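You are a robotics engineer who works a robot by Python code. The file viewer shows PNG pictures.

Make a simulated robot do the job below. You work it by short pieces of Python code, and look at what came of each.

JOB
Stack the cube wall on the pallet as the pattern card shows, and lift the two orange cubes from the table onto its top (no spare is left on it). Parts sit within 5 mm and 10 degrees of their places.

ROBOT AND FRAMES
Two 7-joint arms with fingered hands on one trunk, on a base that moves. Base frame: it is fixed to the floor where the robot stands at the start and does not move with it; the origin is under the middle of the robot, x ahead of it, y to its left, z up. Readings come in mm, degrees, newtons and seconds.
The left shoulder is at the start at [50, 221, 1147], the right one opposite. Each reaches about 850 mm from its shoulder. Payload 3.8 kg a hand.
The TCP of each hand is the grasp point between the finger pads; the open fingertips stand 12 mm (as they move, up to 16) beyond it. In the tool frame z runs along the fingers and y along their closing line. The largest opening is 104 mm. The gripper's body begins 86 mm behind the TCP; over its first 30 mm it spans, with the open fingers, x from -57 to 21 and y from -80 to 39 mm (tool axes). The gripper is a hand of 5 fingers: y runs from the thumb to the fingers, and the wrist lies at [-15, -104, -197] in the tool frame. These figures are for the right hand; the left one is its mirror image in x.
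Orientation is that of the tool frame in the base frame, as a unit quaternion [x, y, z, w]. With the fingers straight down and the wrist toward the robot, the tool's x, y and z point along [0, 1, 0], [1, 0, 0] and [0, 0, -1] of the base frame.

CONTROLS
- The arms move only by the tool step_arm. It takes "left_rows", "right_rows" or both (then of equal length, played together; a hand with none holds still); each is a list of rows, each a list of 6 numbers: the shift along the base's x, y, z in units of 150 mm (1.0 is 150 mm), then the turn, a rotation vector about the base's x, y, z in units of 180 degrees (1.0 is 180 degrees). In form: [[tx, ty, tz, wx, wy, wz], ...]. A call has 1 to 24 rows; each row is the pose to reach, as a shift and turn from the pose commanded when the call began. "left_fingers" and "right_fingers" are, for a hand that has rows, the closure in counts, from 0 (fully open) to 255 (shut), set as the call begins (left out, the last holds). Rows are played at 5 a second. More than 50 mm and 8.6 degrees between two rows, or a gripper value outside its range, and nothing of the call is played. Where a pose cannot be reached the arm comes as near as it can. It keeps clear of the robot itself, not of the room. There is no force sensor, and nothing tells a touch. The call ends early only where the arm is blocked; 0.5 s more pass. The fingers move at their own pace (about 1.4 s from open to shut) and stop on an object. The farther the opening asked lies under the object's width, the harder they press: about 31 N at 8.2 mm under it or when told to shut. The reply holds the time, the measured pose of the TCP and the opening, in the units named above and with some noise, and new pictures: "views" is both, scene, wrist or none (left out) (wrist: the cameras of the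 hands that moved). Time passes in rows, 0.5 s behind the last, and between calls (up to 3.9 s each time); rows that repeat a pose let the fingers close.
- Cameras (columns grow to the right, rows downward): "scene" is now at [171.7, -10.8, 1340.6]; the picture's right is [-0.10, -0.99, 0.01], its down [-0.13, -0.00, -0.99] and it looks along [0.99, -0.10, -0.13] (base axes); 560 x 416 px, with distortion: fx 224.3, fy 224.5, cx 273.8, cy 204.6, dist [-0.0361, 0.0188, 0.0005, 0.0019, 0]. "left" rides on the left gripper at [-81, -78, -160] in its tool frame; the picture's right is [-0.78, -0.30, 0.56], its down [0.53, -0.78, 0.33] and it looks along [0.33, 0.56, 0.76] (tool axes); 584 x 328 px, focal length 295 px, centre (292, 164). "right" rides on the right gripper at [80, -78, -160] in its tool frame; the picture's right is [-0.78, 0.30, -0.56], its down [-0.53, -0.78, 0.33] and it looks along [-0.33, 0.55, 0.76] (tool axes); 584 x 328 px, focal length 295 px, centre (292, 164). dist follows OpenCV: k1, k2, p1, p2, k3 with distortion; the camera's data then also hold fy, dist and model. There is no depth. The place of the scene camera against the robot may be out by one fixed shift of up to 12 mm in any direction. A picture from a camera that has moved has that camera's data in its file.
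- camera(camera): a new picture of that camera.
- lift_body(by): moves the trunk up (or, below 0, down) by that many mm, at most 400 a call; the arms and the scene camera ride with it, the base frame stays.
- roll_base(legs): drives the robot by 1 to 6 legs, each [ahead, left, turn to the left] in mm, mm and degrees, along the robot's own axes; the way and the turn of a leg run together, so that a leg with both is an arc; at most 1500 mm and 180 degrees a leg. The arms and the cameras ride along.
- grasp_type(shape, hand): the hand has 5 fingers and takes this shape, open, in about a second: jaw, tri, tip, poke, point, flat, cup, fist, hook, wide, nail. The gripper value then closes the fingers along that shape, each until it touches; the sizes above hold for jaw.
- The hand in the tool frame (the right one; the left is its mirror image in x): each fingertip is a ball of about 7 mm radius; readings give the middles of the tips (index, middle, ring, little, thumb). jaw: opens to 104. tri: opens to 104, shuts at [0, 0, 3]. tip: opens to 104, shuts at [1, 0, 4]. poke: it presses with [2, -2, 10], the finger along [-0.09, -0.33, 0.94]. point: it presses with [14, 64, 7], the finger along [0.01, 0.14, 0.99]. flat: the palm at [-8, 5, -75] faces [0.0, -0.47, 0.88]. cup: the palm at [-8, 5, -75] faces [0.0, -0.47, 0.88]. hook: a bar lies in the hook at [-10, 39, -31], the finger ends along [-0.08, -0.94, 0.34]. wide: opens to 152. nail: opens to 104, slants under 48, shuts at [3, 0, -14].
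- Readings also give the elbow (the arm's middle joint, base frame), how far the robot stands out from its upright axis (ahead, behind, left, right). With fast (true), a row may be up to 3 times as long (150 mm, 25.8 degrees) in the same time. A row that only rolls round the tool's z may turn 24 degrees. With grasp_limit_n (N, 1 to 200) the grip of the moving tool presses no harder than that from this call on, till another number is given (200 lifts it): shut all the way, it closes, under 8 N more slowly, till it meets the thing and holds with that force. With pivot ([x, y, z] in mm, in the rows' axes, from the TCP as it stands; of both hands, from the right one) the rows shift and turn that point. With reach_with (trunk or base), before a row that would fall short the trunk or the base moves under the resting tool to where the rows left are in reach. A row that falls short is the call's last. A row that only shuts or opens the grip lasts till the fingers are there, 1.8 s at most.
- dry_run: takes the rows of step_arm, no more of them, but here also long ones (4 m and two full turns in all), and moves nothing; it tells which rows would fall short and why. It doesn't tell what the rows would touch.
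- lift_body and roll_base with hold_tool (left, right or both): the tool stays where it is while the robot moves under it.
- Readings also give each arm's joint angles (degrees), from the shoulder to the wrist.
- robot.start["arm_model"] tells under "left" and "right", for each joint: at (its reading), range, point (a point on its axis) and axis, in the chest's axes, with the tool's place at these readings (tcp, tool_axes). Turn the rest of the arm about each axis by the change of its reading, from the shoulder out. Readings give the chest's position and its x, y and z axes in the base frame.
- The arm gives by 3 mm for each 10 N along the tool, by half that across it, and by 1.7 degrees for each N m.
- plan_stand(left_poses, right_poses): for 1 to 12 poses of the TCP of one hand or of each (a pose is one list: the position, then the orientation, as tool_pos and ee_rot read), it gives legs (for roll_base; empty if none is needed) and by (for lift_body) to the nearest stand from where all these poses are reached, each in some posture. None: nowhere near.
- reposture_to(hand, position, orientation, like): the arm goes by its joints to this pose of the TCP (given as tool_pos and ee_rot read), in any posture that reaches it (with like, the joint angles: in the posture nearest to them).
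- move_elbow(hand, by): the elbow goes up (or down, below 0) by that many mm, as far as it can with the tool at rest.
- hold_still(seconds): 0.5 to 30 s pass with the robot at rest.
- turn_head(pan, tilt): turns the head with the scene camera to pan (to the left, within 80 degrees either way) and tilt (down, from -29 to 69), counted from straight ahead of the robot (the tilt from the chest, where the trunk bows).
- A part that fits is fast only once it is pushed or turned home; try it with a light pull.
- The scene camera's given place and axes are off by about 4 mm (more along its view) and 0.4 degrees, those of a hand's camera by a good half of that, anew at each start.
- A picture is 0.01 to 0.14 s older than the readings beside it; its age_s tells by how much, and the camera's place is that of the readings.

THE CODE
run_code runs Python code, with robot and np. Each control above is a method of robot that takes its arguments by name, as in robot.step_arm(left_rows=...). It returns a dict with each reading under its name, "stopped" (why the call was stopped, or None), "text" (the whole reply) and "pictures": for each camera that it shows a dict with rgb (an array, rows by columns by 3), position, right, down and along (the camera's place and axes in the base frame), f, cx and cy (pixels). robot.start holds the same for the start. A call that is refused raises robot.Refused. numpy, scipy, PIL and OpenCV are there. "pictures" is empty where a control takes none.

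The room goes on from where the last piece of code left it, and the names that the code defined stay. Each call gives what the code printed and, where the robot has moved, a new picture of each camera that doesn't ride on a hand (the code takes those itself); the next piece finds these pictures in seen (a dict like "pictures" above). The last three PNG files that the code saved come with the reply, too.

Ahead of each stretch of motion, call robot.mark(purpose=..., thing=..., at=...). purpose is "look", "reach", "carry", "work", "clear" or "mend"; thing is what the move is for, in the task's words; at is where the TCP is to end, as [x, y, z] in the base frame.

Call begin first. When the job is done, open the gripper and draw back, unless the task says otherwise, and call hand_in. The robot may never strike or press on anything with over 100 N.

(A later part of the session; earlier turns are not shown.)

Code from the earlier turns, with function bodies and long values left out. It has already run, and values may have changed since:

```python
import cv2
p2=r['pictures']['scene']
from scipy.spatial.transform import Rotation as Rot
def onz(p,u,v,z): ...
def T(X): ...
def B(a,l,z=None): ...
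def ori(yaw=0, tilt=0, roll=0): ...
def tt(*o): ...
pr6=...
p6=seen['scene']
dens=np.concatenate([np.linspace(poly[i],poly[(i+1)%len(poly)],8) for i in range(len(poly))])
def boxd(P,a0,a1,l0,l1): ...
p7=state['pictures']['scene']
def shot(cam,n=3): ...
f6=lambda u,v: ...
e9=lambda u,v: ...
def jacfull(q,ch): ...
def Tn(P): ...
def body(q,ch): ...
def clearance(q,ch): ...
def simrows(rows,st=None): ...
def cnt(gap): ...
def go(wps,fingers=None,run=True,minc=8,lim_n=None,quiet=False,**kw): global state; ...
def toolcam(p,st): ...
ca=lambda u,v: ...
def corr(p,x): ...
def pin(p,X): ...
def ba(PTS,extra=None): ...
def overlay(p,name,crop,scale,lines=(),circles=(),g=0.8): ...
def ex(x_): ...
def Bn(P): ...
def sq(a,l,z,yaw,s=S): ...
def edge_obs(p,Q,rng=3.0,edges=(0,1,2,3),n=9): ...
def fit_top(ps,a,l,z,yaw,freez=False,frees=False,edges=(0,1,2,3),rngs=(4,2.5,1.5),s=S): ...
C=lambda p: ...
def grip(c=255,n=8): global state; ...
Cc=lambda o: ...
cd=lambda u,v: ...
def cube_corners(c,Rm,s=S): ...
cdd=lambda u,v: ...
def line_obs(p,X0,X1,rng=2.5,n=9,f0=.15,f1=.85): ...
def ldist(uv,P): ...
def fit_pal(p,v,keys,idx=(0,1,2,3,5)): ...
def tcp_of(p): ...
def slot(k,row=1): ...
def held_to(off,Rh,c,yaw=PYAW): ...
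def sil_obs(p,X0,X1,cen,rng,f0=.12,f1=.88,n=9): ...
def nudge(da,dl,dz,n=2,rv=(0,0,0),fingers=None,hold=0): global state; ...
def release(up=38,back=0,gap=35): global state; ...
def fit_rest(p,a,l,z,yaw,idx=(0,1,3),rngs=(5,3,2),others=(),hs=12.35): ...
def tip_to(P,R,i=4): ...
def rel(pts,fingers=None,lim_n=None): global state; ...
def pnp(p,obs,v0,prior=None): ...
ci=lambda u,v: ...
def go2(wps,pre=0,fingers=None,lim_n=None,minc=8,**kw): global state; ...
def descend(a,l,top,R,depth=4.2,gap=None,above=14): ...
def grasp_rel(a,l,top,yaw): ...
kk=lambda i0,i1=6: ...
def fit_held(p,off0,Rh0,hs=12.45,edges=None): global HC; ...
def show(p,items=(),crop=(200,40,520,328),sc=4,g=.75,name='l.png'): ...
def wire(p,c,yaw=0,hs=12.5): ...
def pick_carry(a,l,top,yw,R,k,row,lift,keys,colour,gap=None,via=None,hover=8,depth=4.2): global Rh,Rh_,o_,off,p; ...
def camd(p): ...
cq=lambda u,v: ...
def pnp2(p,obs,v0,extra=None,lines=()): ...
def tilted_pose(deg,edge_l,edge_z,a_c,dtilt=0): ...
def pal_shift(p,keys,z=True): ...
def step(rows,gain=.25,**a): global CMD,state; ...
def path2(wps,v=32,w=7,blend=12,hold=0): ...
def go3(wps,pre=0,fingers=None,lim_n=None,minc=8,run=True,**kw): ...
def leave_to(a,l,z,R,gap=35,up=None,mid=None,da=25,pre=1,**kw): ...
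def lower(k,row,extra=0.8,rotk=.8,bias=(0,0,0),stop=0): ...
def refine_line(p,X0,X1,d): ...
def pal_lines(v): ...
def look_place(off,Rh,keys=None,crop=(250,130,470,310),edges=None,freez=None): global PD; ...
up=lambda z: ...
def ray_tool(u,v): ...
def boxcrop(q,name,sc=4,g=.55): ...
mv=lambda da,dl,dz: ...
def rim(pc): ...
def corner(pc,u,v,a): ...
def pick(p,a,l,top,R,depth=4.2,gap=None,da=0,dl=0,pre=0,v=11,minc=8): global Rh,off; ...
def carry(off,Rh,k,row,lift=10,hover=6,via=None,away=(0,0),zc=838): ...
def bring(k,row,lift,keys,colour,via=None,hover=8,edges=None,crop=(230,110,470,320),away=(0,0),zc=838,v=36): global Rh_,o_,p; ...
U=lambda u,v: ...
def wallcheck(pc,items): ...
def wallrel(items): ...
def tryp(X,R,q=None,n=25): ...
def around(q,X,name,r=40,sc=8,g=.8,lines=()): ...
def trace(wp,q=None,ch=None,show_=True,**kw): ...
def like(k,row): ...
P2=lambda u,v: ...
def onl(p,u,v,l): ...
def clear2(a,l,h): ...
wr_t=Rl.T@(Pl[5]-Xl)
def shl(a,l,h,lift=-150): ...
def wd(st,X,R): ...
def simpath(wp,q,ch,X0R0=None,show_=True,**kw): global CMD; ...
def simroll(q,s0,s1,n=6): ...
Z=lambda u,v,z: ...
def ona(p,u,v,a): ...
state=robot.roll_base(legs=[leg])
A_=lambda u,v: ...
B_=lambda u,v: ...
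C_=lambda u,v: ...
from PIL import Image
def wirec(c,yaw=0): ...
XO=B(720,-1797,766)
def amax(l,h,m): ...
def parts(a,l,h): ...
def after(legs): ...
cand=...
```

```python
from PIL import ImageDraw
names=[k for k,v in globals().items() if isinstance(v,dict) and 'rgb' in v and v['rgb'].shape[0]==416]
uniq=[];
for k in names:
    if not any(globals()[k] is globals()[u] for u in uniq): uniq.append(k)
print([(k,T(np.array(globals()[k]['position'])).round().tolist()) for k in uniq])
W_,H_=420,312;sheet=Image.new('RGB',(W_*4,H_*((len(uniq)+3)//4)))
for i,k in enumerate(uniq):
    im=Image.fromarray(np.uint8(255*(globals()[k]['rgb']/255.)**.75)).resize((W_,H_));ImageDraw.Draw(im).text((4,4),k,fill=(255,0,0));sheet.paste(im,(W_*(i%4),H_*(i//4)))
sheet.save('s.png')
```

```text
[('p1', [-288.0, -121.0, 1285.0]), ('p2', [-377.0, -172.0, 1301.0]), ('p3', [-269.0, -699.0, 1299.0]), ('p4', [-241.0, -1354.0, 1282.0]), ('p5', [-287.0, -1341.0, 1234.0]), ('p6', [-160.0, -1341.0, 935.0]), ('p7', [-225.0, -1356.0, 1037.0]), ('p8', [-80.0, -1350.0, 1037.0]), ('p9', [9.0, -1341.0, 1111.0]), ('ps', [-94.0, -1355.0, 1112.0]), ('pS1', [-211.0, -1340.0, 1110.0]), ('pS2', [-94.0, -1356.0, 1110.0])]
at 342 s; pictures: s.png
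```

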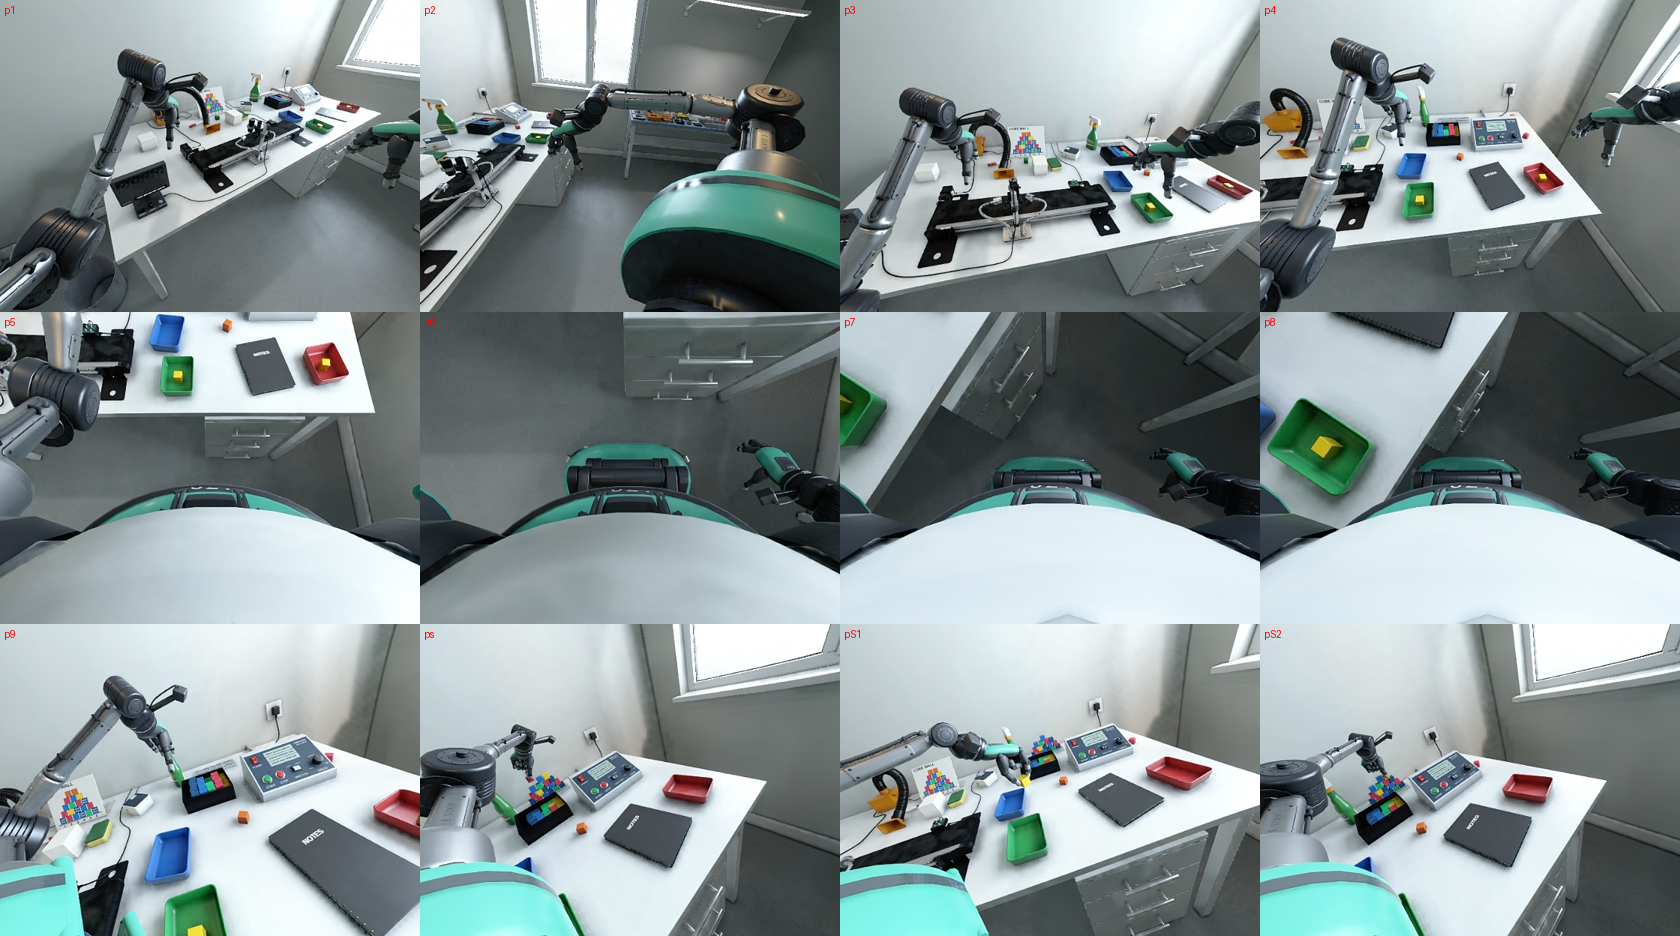

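```python
overlay(p2,'s.png',(150,110,460,300),4.5,g=.55)
sheet=Image.new('RGB',(1680,624*2))
for i,k in enumerate(('p6','p7','p8','p5')):
    im=Image.fromarray(np.uint8(255*(globals()[k]['rgb']/255.)**.55)).resize((840,624),Image.BICUBIC);sheet.paste(im,(840*(i%2),624*(i//2)))
sheet.save('t.png')
names=[k for k,v in globals().items() if isinstance(v,dict) and 'rgb' in v and v['rgb'].shape[0]==328]
sheet=Image.new('RGB',(292*6,164*((len(names)+5)//6)))
for i,k in enumerate(names):
    im=Image.fromarray(np.uint8(255*(globals()[k]['rgb']/255.)**.7)).resize((292,164));ImageDraw.Draw(im).text((4,4),k,fill=(255,0,0));sheet.paste(im,(292*(i%6),164*(i//6)))
sheet.save('l.png')
print(robot.start['stands out'])
```

```text
[664.0, 316.0, 313.0, 573.0]
at 342 s; pictures: s.png, t.png, l.png
```

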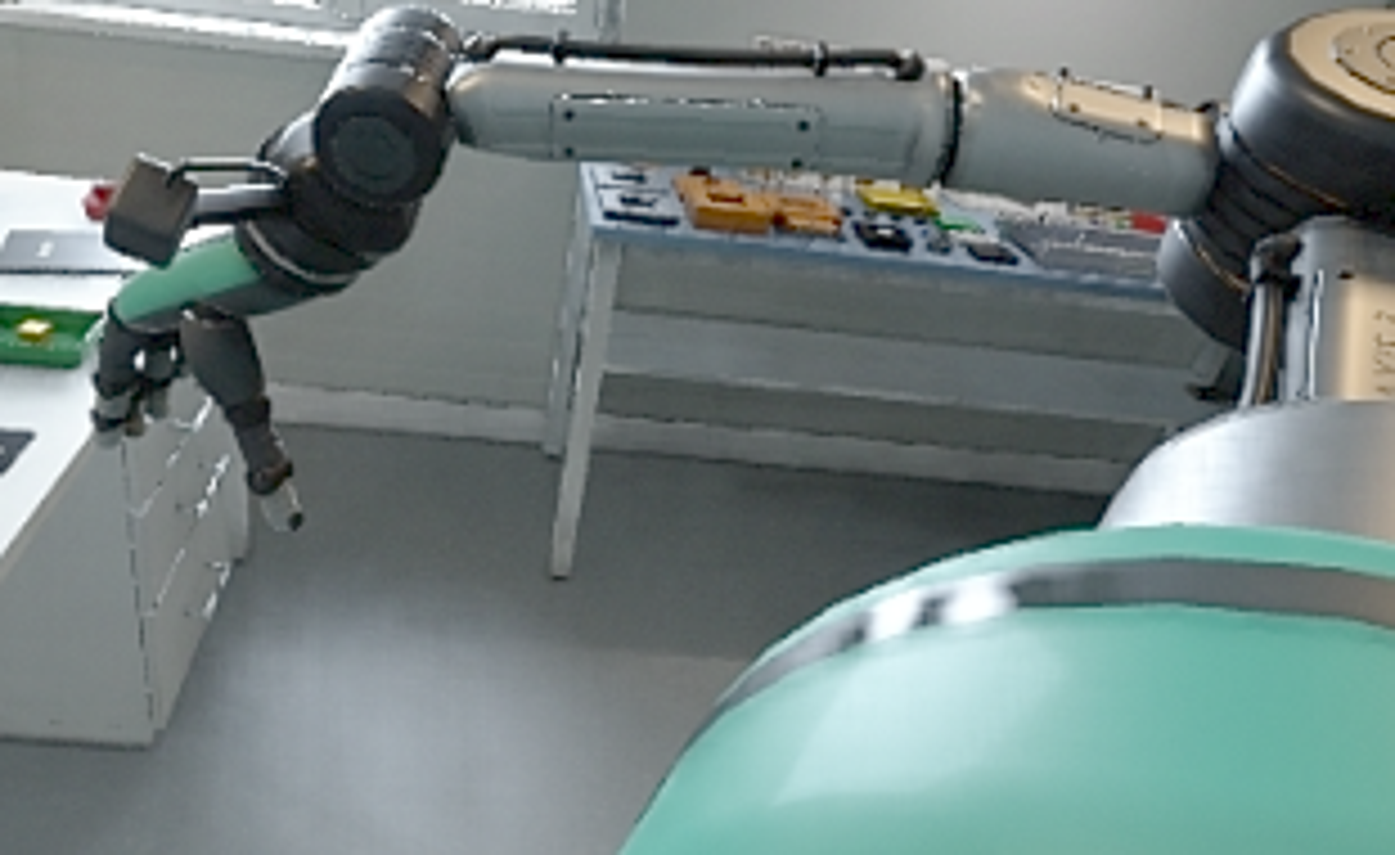

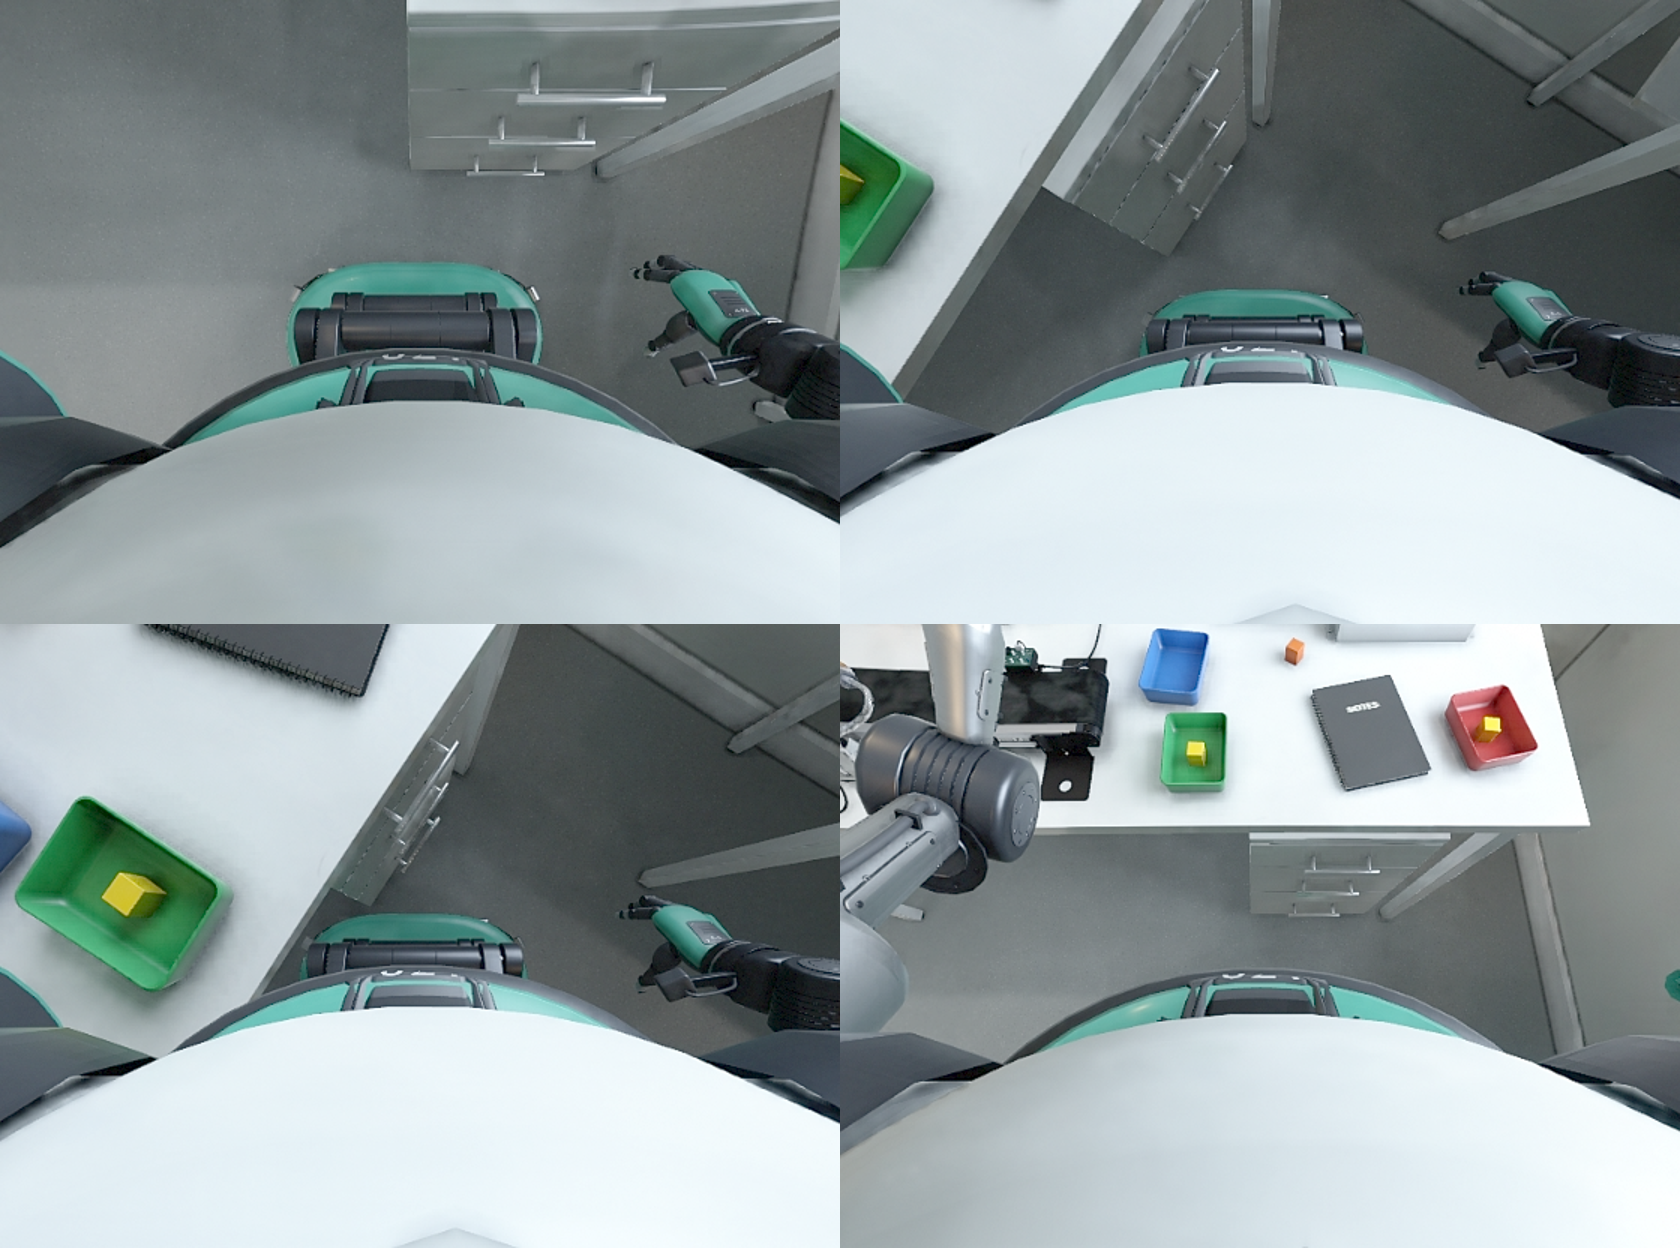

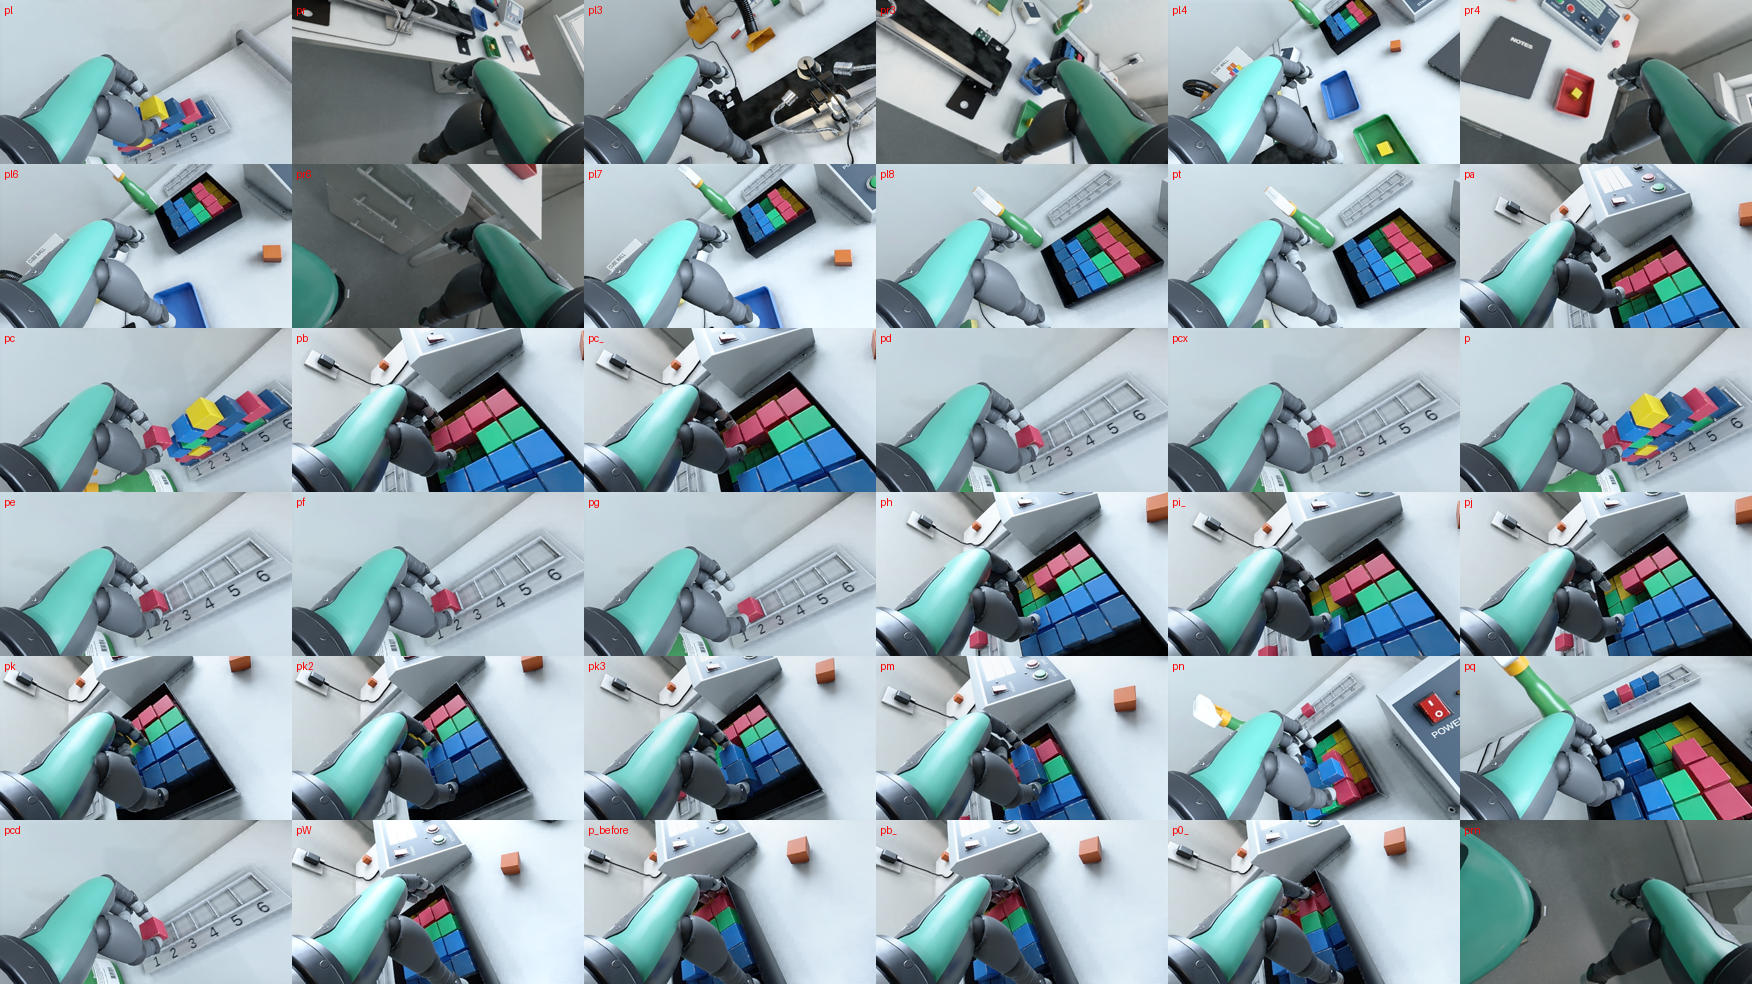

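```python
import heapq
aa=np.arange(-480,-139,6);ll=np.arange(-1400,-2161,-8);hh=np.arange(-125,36,3)
BX=[(60,700,-1785,-1328),(8,70,-1650,-1458),(45,100,-1880,-1825),(-610,-562,-1890,-1843),(-610,-562,-2390,-2290)]
CL=np.zeros((len(aa),len(ll),len(hh)),np.float32)
for k,h in enumerate(hh):
    c,s_=np.cos(np.radians(h)),np.sin(np.radians(h));P=dens@np.array([[c,s_],[-s_,c]])
    A_g=aa[:,None,None]+P[None,None,:,0];L_g=ll[None,:,None]+P[None,None,:,1]
    d=np.full((len(aa),len(ll)),999.)
    hull=cv2.convexHull(P.astype(np.float32))[:,0];nrm=np.c_[np.roll(hull,-1,0)[:,1]-hull[:,1],hull[:,0]-np.roll(hull,-1,0)[:,0]];nrm/=np.linalg.norm(nrm,axis=1)[:,None];nrm*=np.sign((nrm*hull).sum(1))[:,None];dd=(nrm*hull).sum(1)
    for a0,a1,l0,l1 in BX:
        d=np.minimum(d,np.hypot(np.maximum(np.maximum(a0-A_g,A_g-a1),0),np.maximum(np.maximum(l0-L_g,L_g-l1),0)).min(2))
        ca_,cl_=(a0+min(a1,a0+50))/2,(l0+l1)/2
        ins=((ca_-aa[:,None,None])*nrm[:,0]+(cl_-ll[None,:,None])*nrm[:,1]-dd).max(2)<0;d[ins]=0
    CL[:,:,k]=np.minimum(d,L_g.min(2)+2385)
best=np.full(CL.shape,-1.,np.float32);pq_=[]
for i in range(len(aa)):
    for k in range(len(hh)):
        if CL[i,0,k]>40: best[i,0,k]=40;heapq.heappush(pq_,(-40,i,0,k))
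while pq_:
    b,i,j,k=heapq.heappop(pq_);b=-b
    if b<best[i,j,k] or b<5: continue
    for di,dj,dk in((1,0,0),(-1,0,0),(0,1,0),(0,-1,0),(0,0,1),(0,0,-1),(1,1,0),(-1,1,0),(0,1,1),(0,1,-1),(1,1,1),(1,1,-1),(1,0,1),(1,0,-1)):
        u,v_,w=i+di,j+dj,k+dk
        if 0<=u<len(aa) and 0<=v_<len(ll) and 0<=w<len(hh):
            nb=min(b,CL[u,v_,w])
            if nb>best[u,v_,w]: best[u,v_,w]=nb;heapq.heappush(pq_,(-nb,u,v_,w))
for m in (8,12,16,20,25,30):
    idx=np.argwhere(best>=m)
    for lift in (-150,-200):
        sh0={k:T(shl(0,0,h,lift)) for k,h in enumerate(hh)};W0=T(XO+ori(10,12,0).apply(wr_t))
        S_=np.array([sh0[k] for k in range(len(hh))])[idx[:,2]]+np.c_[aa[idx[:,0]],ll[idx[:,1]],np.zeros(len(idx))]
        d=np.linalg.norm(S_-W0,axis=1);i=d.argmin();print(m,lift,round(d[i]),aa[idx[i,0]],ll[idx[i,1]],hh[idx[i,2]],S_[i].round())
```

```text
8 -150 618 -228 -2016 -20 [  -40. -1849.   967.]
8 -200 600 -228 -2016 -20 [  -20. -1856.   903.]
12 -150 637 -270 -1672 -95 [  -60. -1811.   967.]
12 -200 640 -270 -1672 -95 [  -62. -1831.   903.]
16 -150 643 -276 -1664 -95 [  -66. -1803.   967.]
16 -200 645 -276 -1664 -95 [  -68. -1823.   903.]
20 -150 651 -276 -1664 -98 [  -74. -1813.   967.]
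20 -200 654 -276 -1664 -98 [  -77. -1834.   903.]
25 -150 657 -282 -1664 -98 [  -80. -1813.   967.]
25 -200 660 -282 -1664 -98 [  -83. -1834.   903.]
30 -150 668 -300 -1640 -95 [  -90. -1779.   967.]
30 -200 668 -312 -1616 -89 [  -88. -1753.   903.]
at 342 s; pictures: none, as the robot has not moved
```

```python
prr=shot('right',4)
sheet=Image.new('RGB',(1168,656*2))
for i,k in enumerate(('pr6','prr')):
    im=Image.fromarray(np.uint8(255*(globals()[k]['rgb']/255.)**.55)).resize((1168,656),Image.BICUBIC);sheet.paste(im,(0,656*i))
    print(k,T(np.array(globals()[k]['position'])))
sheet.save('l.png')
overlay(p6,'s.png',(170,80,420,260),6,g=.55)
overlay(p7,'t.png',(170,110,420,260),6,g=.55)
```

```text
pr6 [ -254.1 -1602.1   884.9]
prr [ -437.6 -1281.9   692.1]
at 342 s; pictures: l.png, s.png, t.png
```

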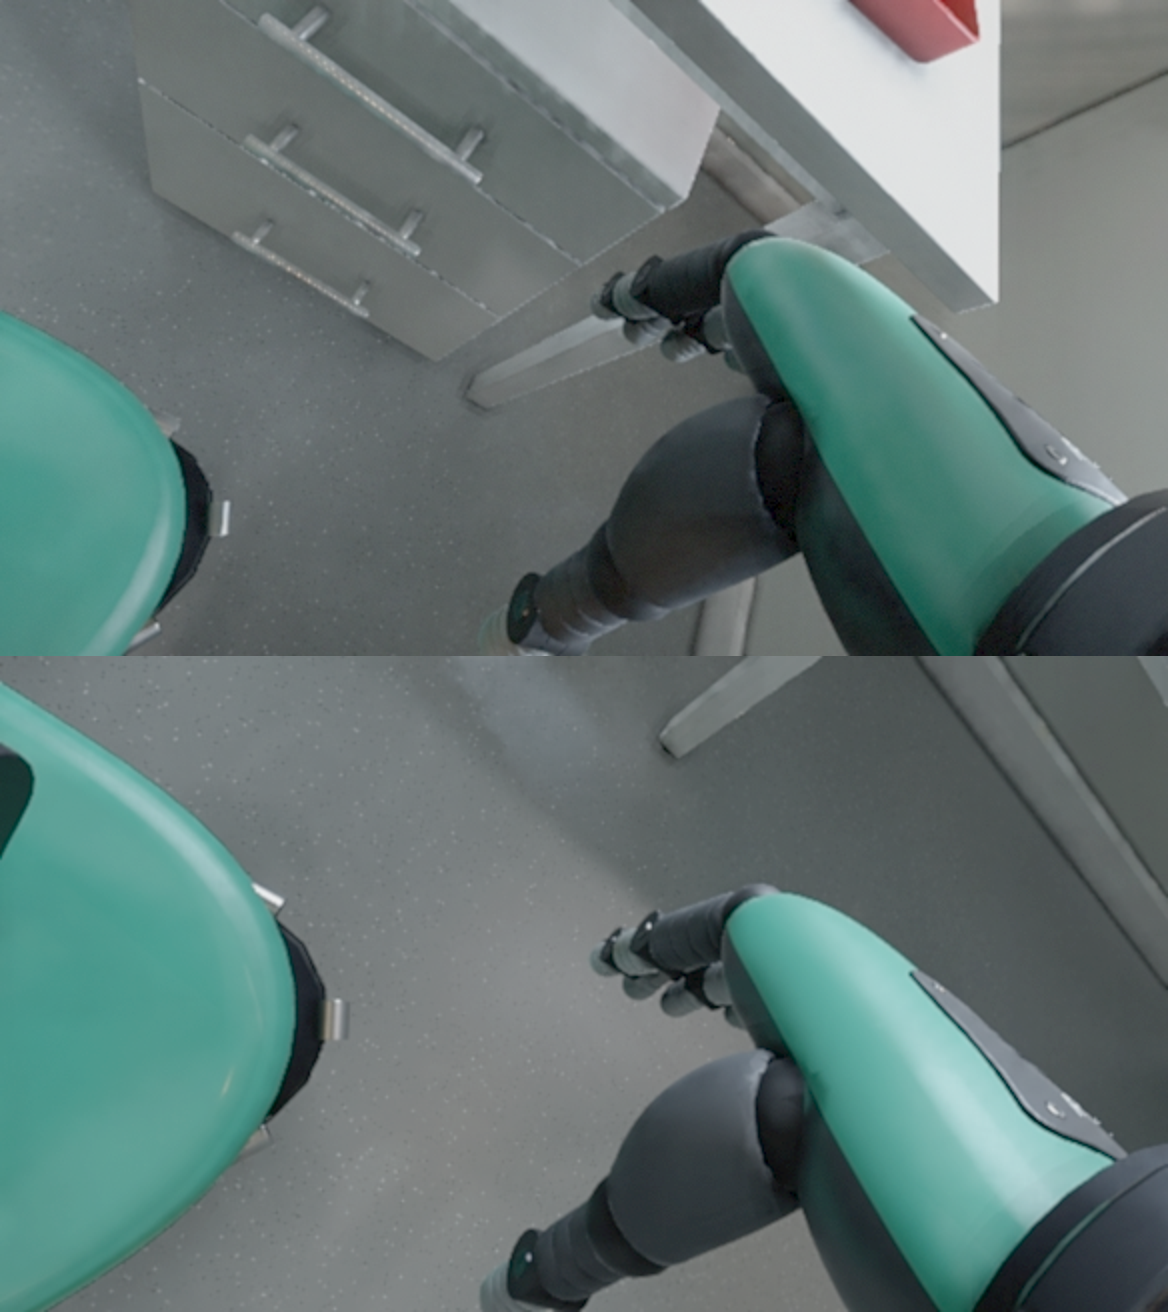

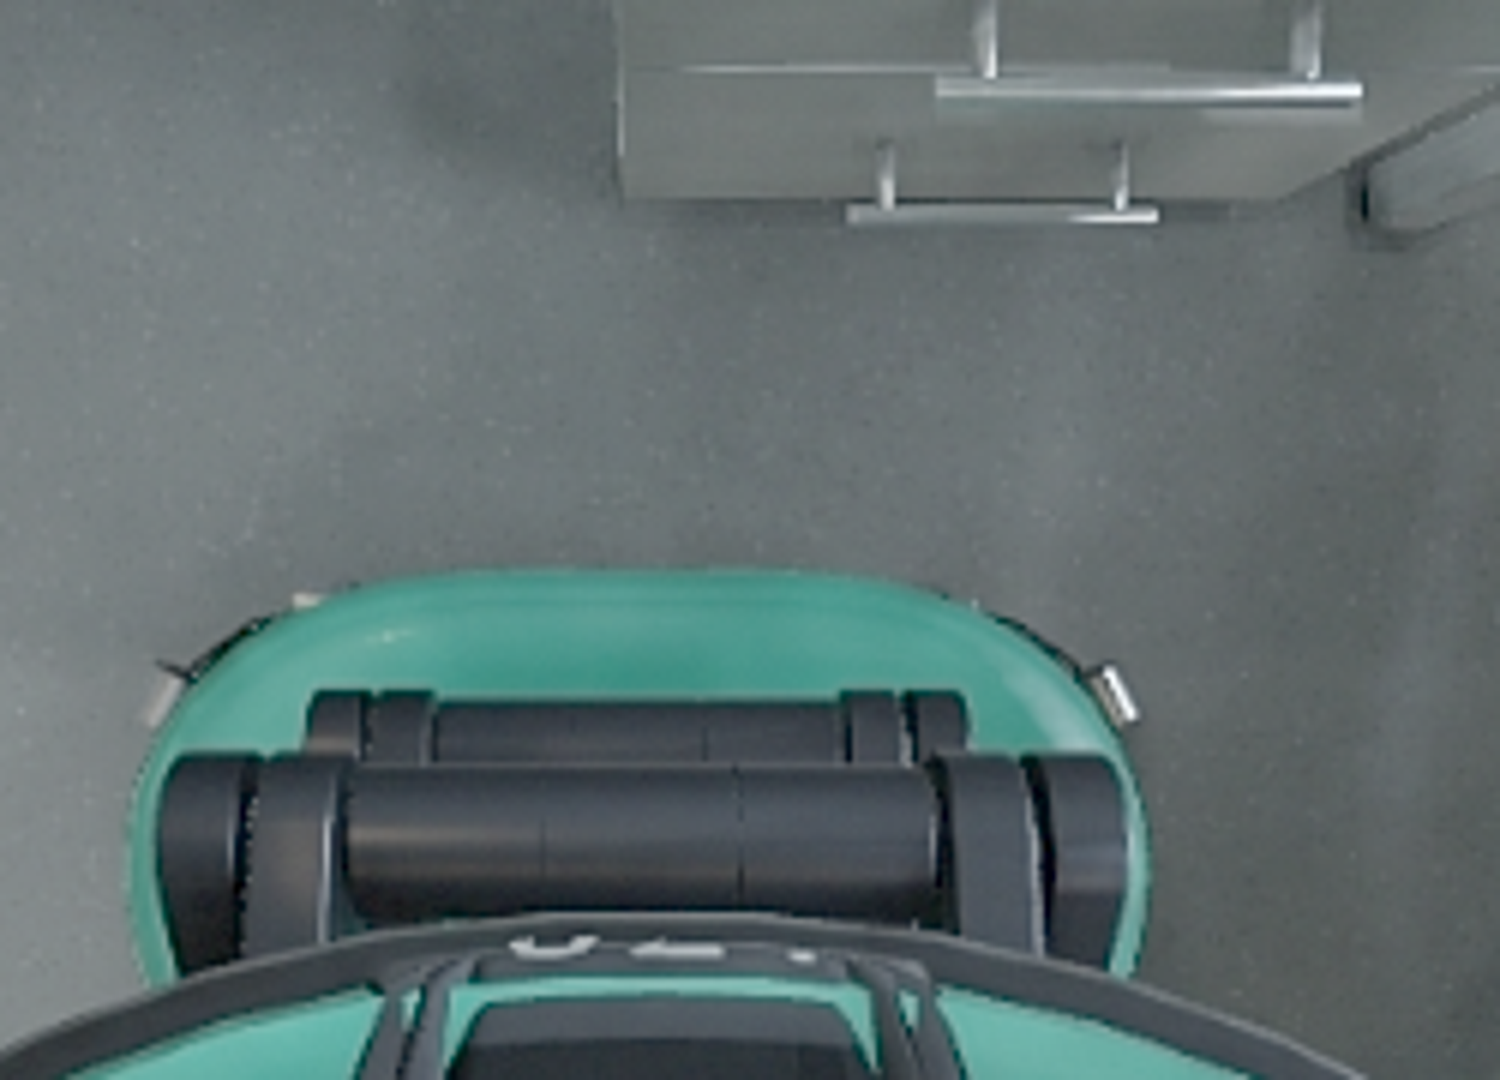

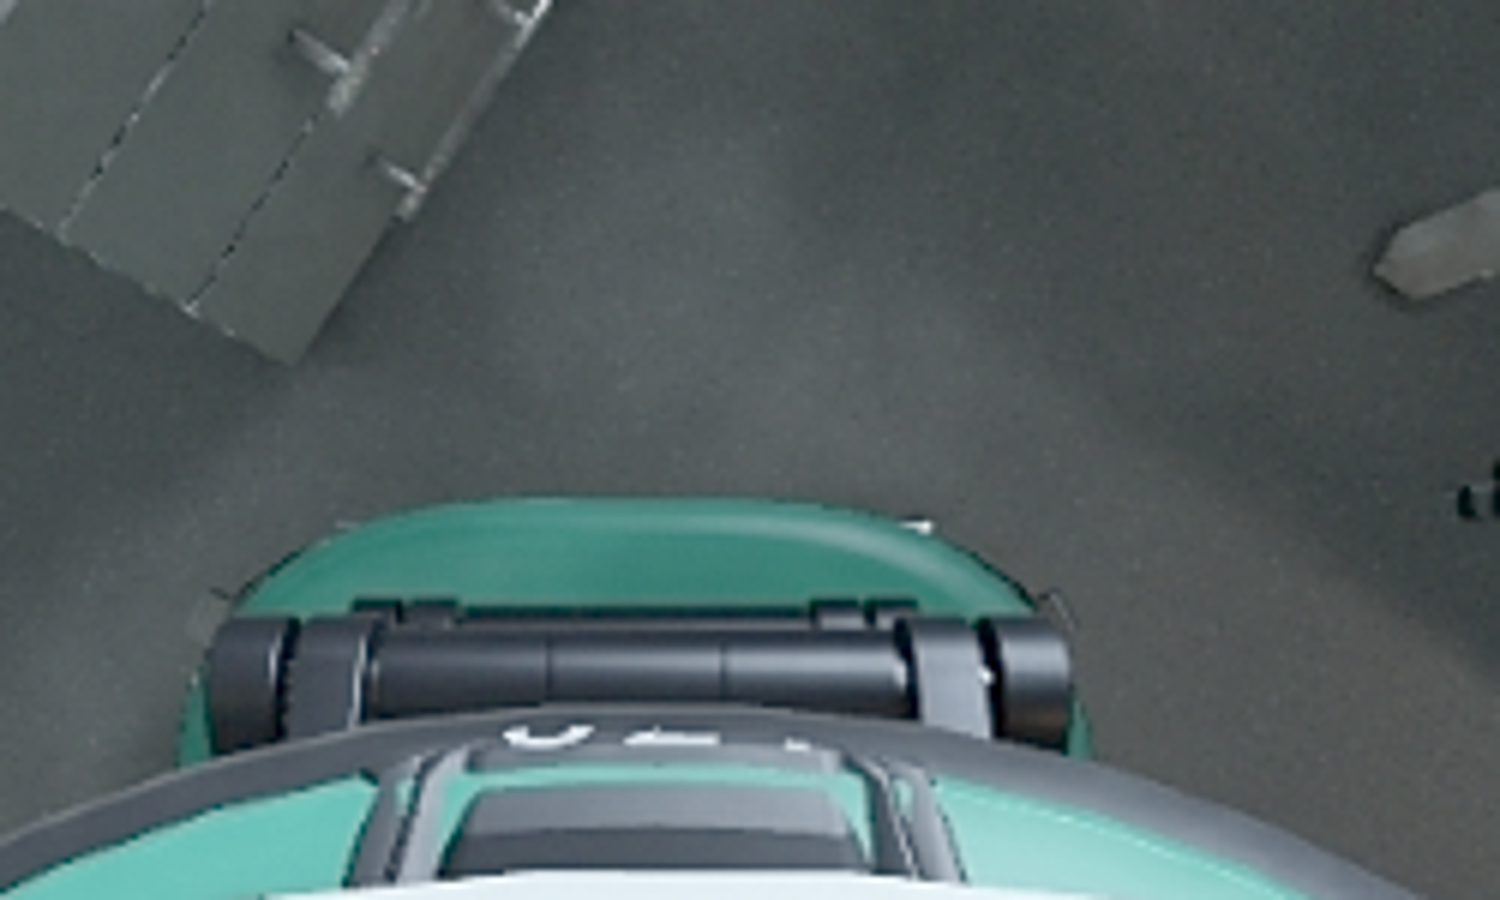

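```python
x,y,h=state['robot x, y, heading'];Rb=Rot.from_euler('z',-h,degrees=True)
rb=lambda X:Rb.apply(np.array(X)-[x,y,0])
print('cam',rb(prr['position']))
for z in (100,150,200,250,300):
    w=np.linalg.norm(onz(p6,191.7,218,z)-onz(p6,361.7,221.7,z))/2
    w7=np.linalg.norm(onz(p7,170+182/6,110+755/6,z)-onz(p7,170+1090/6,110+755/6,z))/2
    print(z,round(w),round(w7),[rb(onz(prr,u/2,(v_-656)/2,z))[:2].round().tolist() for u,v_ in ((100,752),(250,880),(295,1020),(272,1112),(200,1192),(100,1262),(348,1018))])
print('bench leg foot',[T(onz(prr,u/2,(v_-656)/2,0)).round() for u,v_ in ((660,738),(678,757),(668,722))])
print([T(onz(p7,170+u/6,110+v_/6,0)).round() for u,v_ in ((1375,270),(1415,300),(1398,232))])
print('table leg foot',[T(onz(pr6,u/2,v_/2,0)).round() for u,v_ in ((467,395),(487,407),(472,378))])
print('handle ends',tt((pr6,368/2,316/2),(p6,170+1158/6,80+215/6)),tt((pr6,235/2,235/2),(p6,170+847/6,80+215/6)))
print('cab corners',[T(onz(pr6,u/2,v_/2,0)).round() for u,v_ in ((153,188),(440,360))])
```

```text
cam [ 149.  -257.4  692.1]
100 325 318 [[256.0, -8.0], [231.0, -151.0], [145.0, -248.0], [67.0, -276.0], [-13.0, -264.0], [-86.0, -232.0], [169.0, -285.0]]
150 306 301 [[247.0, -29.0], [224.0, -160.0], [145.0, -249.0], [74.0, -274.0], [1.0, -263.0], [-66.0, -234.0], [167.0, -283.0]]
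200 286 284 [[238.0, -50.0], [217.0, -169.0], [145.0, -249.0], [81.0, -273.0], [14.0, -263.0], [-46.0, -236.0], [166.0, -280.0]]
250 267 267 [[229.0, -71.0], [210.0, -178.0], [146.0, -250.0], [88.0, -271.0], [28.0, -262.0], [-26.0, -238.0], [164.0, -278.0]]
300 247 250 [[220.0, -92.0], [203.0, -187.0], [146.0, -251.0], [95.0, -269.0], [42.0, -262.0], [-7.0, -240.0], [162.0, -276.0]]
bench leg foot [array([ -580., -1862.,     0.]), array([ -618., -1860.,     0.]), array([ -577., -1891.,    -0.])]
[array([ -589., -1862.,     0.]), array([ -628., -1860.,     0.]), array([ -588., -1897.,     0.])]
table leg foot [array([   55., -1827.,     0.]), array([   55., -1865.,     0.]), array([   84., -1821.,     0.])]
handle ends (array([   13.9, -1628.8,   182.7]), [0.7, 0.7]) (array([   16.4, -1463.1,   175.4]), [0.5, 0.5])
cab corners [array([   81., -1319.,     0.]), array([   82., -1762.,     0.])]
at 342 s; pictures: none, as the robot has not moved
```

```python
print([rb(onz(prr,u/2,(v_-656)/2,z))[:2].round().tolist() for z in (100,200) for u,v_ in ((256,883),(284,902),(348,1000),(348,1036),(270,1142),(245,1155),(325,990),(322,1060))])
half=[(233,0),(231,-71),(212,-178),(146,-252),(88,-273),(28,-264),(-26,-240)]+[rb(onz(prr,u/2,(v_-656)/2,100))[:2].tolist() for u,v_ in ((256,883),(284,902),(348,1000),(348,1036),(270,1142),(245,1155))]
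half=np.array(half,float)-[8,0];allp=[]
for t in (0,120,240):
    c,s_=np.cos(np.radians(t)),np.sin(np.radians(t))
    for sg in(1,-1): allp.append((half*[1,sg])@np.array([[c,s_],[-s_,c]]))
allp=np.concatenate(allp)+[8,0];hull=cv2.convexHull(allp.astype(np.float32))[:,0]
dens0=dens;foot=np.concatenate([np.linspace(hull[i],hull[(i+1)%len(hull)],max(2,int(np.linalg.norm(hull[i]-hull[(i+1)%len(hull)])/10)),endpoint=False) for i in range(len(hull))])
print(foot.min(0),foot.max(0),len(foot))
BX=[(55,700,-1775,-1318),(7,70,-1634,-1458),(50,95,-1872,-1820),(-628,-577,-1900,-1857),(-628,-577,-2390,-2290)]
def parts(a,l,h):
    c,s_=np.cos(np.radians(h)),np.sin(np.radians(h));P=foot@np.array([[c,s_],[-s_,c]])+[a,l]
    return {n:round(boxd(P,*b)) for n,b in zip(('cab','handle','leg','bench','bench2'),BX)}
CL=np.zeros((len(aa),len(ll),len(hh)),np.float32)
for k,h in enumerate(hh):
    c,s_=np.cos(np.radians(h)),np.sin(np.radians(h));P=foot@np.array([[c,s_],[-s_,c]])
    A_g=aa[:,None,None]+P[None,None,:,0];L_g=ll[None,:,None]+P[None,None,:,1]
    d=np.full((len(aa),len(ll)),999.)
    hl=cv2.convexHull(P.astype(np.float32))[:,0];nrm=np.c_[np.roll(hl,-1,0)[:,1]-hl[:,1],hl[:,0]-np.roll(hl,-1,0)[:,0]];nrm/=np.linalg.norm(nrm,axis=1)[:,None];nrm*=np.sign((nrm*hl).sum(1))[:,None];dd=(nrm*hl).sum(1)
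    for a0,a1,l0,l1 in BX:
        d=np.minimum(d,np.hypot(np.maximum(np.maximum(a0-A_g,A_g-a1),0),np.maximum(np.maximum(l0-L_g,L_g-l1),0)).min(2))
        ca_,cl_=(a0+min(a1,a0+50))/2,(l0+l1)/2
        ins=((ca_-aa[:,None,None])*nrm[:,0]+(cl_-ll[None,:,None])*nrm[:,1]-dd).max(2)<0;d[ins]=0
    CL[:,:,k]=np.minimum(d,L_g.min(2)+2385)
best=np.full(CL.shape,-1.,np.float32);pq_=[]
for i in range(len(aa)):
    for k in range(len(hh)):
        if CL[i,0,k]>50: best[i,0,k]=50;heapq.heappush(pq_,(-50,i,0,k))
while pq_:
    b,i,j,k=heapq.heappop(pq_);b=-b
    if b<best[i,j,k] or b<12: continue
    for di,dj,dk in((1,0,0),(-1,0,0),(0,1,0),(0,-1,0),(0,0,1),(0,0,-1),(1,1,0),(-1,1,0),(0,1,1),(0,1,-1),(1,1,1),(1,1,-1),(1,0,1),(1,0,-1)):
        u,v_,w=i+di,j+dj,k+dk
        if 0<=u<len(aa) and 0<=v_<len(ll) and 0<=w<len(hh):
            nb=min(b,CL[u,v_,w])
            if nb>best[u,v_,w]: best[u,v_,w]=nb;heapq.heappush(pq_,(-nb,u,v_,w))
for m in (16,20,25,30,35,40):
  for lmin in (-1870,-2200):
    idx=np.argwhere(best>=m);idx=idx[ll[idx[:,1]]>lmin]
    for lift in (-150,-200):
        sh0=np.array([T(shl(0,0,h,lift)) for h in hh]);W0=T(XO+ori(10,9,0).apply(wr_t))
        S_=sh0[idx[:,2]]+np.c_[aa[idx[:,0]],ll[idx[:,1]],np.zeros(len(idx))]
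        d=np.linalg.norm(S_-W0,axis=1);i=d.argmin();print(m,lmin,lift,round(d[i]),aa[idx[i,0]],ll[idx[i,1]],hh[idx[i,2]],S_[i].round())
```

```text
[[231.0, -156.0], [230.0, -183.0], [183.0, -276.0], [155.0, -294.0], [45.0, -288.0], [27.0, -277.0], [181.0, -254.0], [125.0, -286.0], [217.0, -173.0], [216.0, -196.0], [178.0, -273.0], [154.0, -288.0], [62.0, -283.0], [47.0, -274.0], [175.0, -255.0], [129.0, -282.0]]
[-320.  -293.8] [239.3 293.8] 180
16 -1870 -150 623 -270 -1680 -83 [  -36. -1772.   967.]
16 -1870 -200 617 -288 -1840 -47 [  -30. -1792.   903.]
16 -2200 -150 527 -144 -2048 -56 [  106. -2024.   967.]
16 -2200 -200 525 -144 -2048 -56 [  118. -2041.   903.]
20 -1870 -150 626 -270 -1864 -77 [  -28. -1931.   967.]
20 -1870 -200 620 -288 -1856 -44 [  -33. -1794.   903.]
20 -2200 -150 532 -144 -2048 -59 [  107. -2037.   967.]
20 -2200 -200 531 -144 -2048 -59 [  118. -2055.   903.]
25 -1870 -150 632 -276 -1864 -77 [  -34. -1931.   967.]
25 -1870 -200 626 -294 -1856 -44 [  -39. -1794.   903.]
25 -2200 -150 535 -144 -2056 -59 [  107. -2045.   967.]
25 -2200 -200 535 -144 -2056 -59 [  118. -2063.   903.]
30 -1870 -150 638 -282 -1864 -77 [  -40. -1931.   967.]
30 -1870 -200 632 -306 -1808 -53 [  -45. -1787.   903.]
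30 -2200 -150 541 -144 -2056 -62 [  108. -2058.   967.]
30 -2200 -200 542 -144 -2056 -62 [  117. -2076.   903.]
35 -1870 -150 647 -264 -1664 -98 [  -62. -1813.   967.]
35 -1870 -200 652 -264 -1664 -98 [  -65. -1834.   903.]
35 -2200 -150 647 -264 -1664 -98 [  -62. -1813.   967.]
35 -2200 -200 652 -264 -1664 -98 [  -65. -1834.   903.]
40 -1870 -150 653 -270 -1664 -98 [  -68. -1813.   967.]
40 -1870 -200 658 -270 -1664 -98 [  -71. -1834.   903.]
40 -2200 -150 653 -270 -1664 -98 [  -68. -1813.   967.]
40 -2200 -200 658 -270 -1664 -98 [  -71. -1834.   903.]
at 342 s; pictures: none, as the robot has not moved
```

```python
XO2=B(720,-1797,758)
sheet=Image.new('RGB',(1600,1200))
for i,k in enumerate(('pb','pk','pm','pr4')):
    q_=globals()[k];q_=C(q_) if k!='pr4' else q_
    c=around(q_,XO2,'t.png',r=80,sc=5,g=.8);sheet.paste(Image.open('t.png'),(800*(i%2),600*(i//2)));print(k,c,T(np.array(q_['position'])).round())
sheet.save('t.png')
```

```text
pb (101, 12, 261, 132) [  496. -1300.   954.]
pk (78, -8, 238, 111) [  466. -1239.   957.]
pm (82, 24, 242, 144) [  440. -1294.   982.]
pr4 (251, -28, 411, 91) [  -20. -1641.  1179.]
at 342 s; pictures: t.png
```

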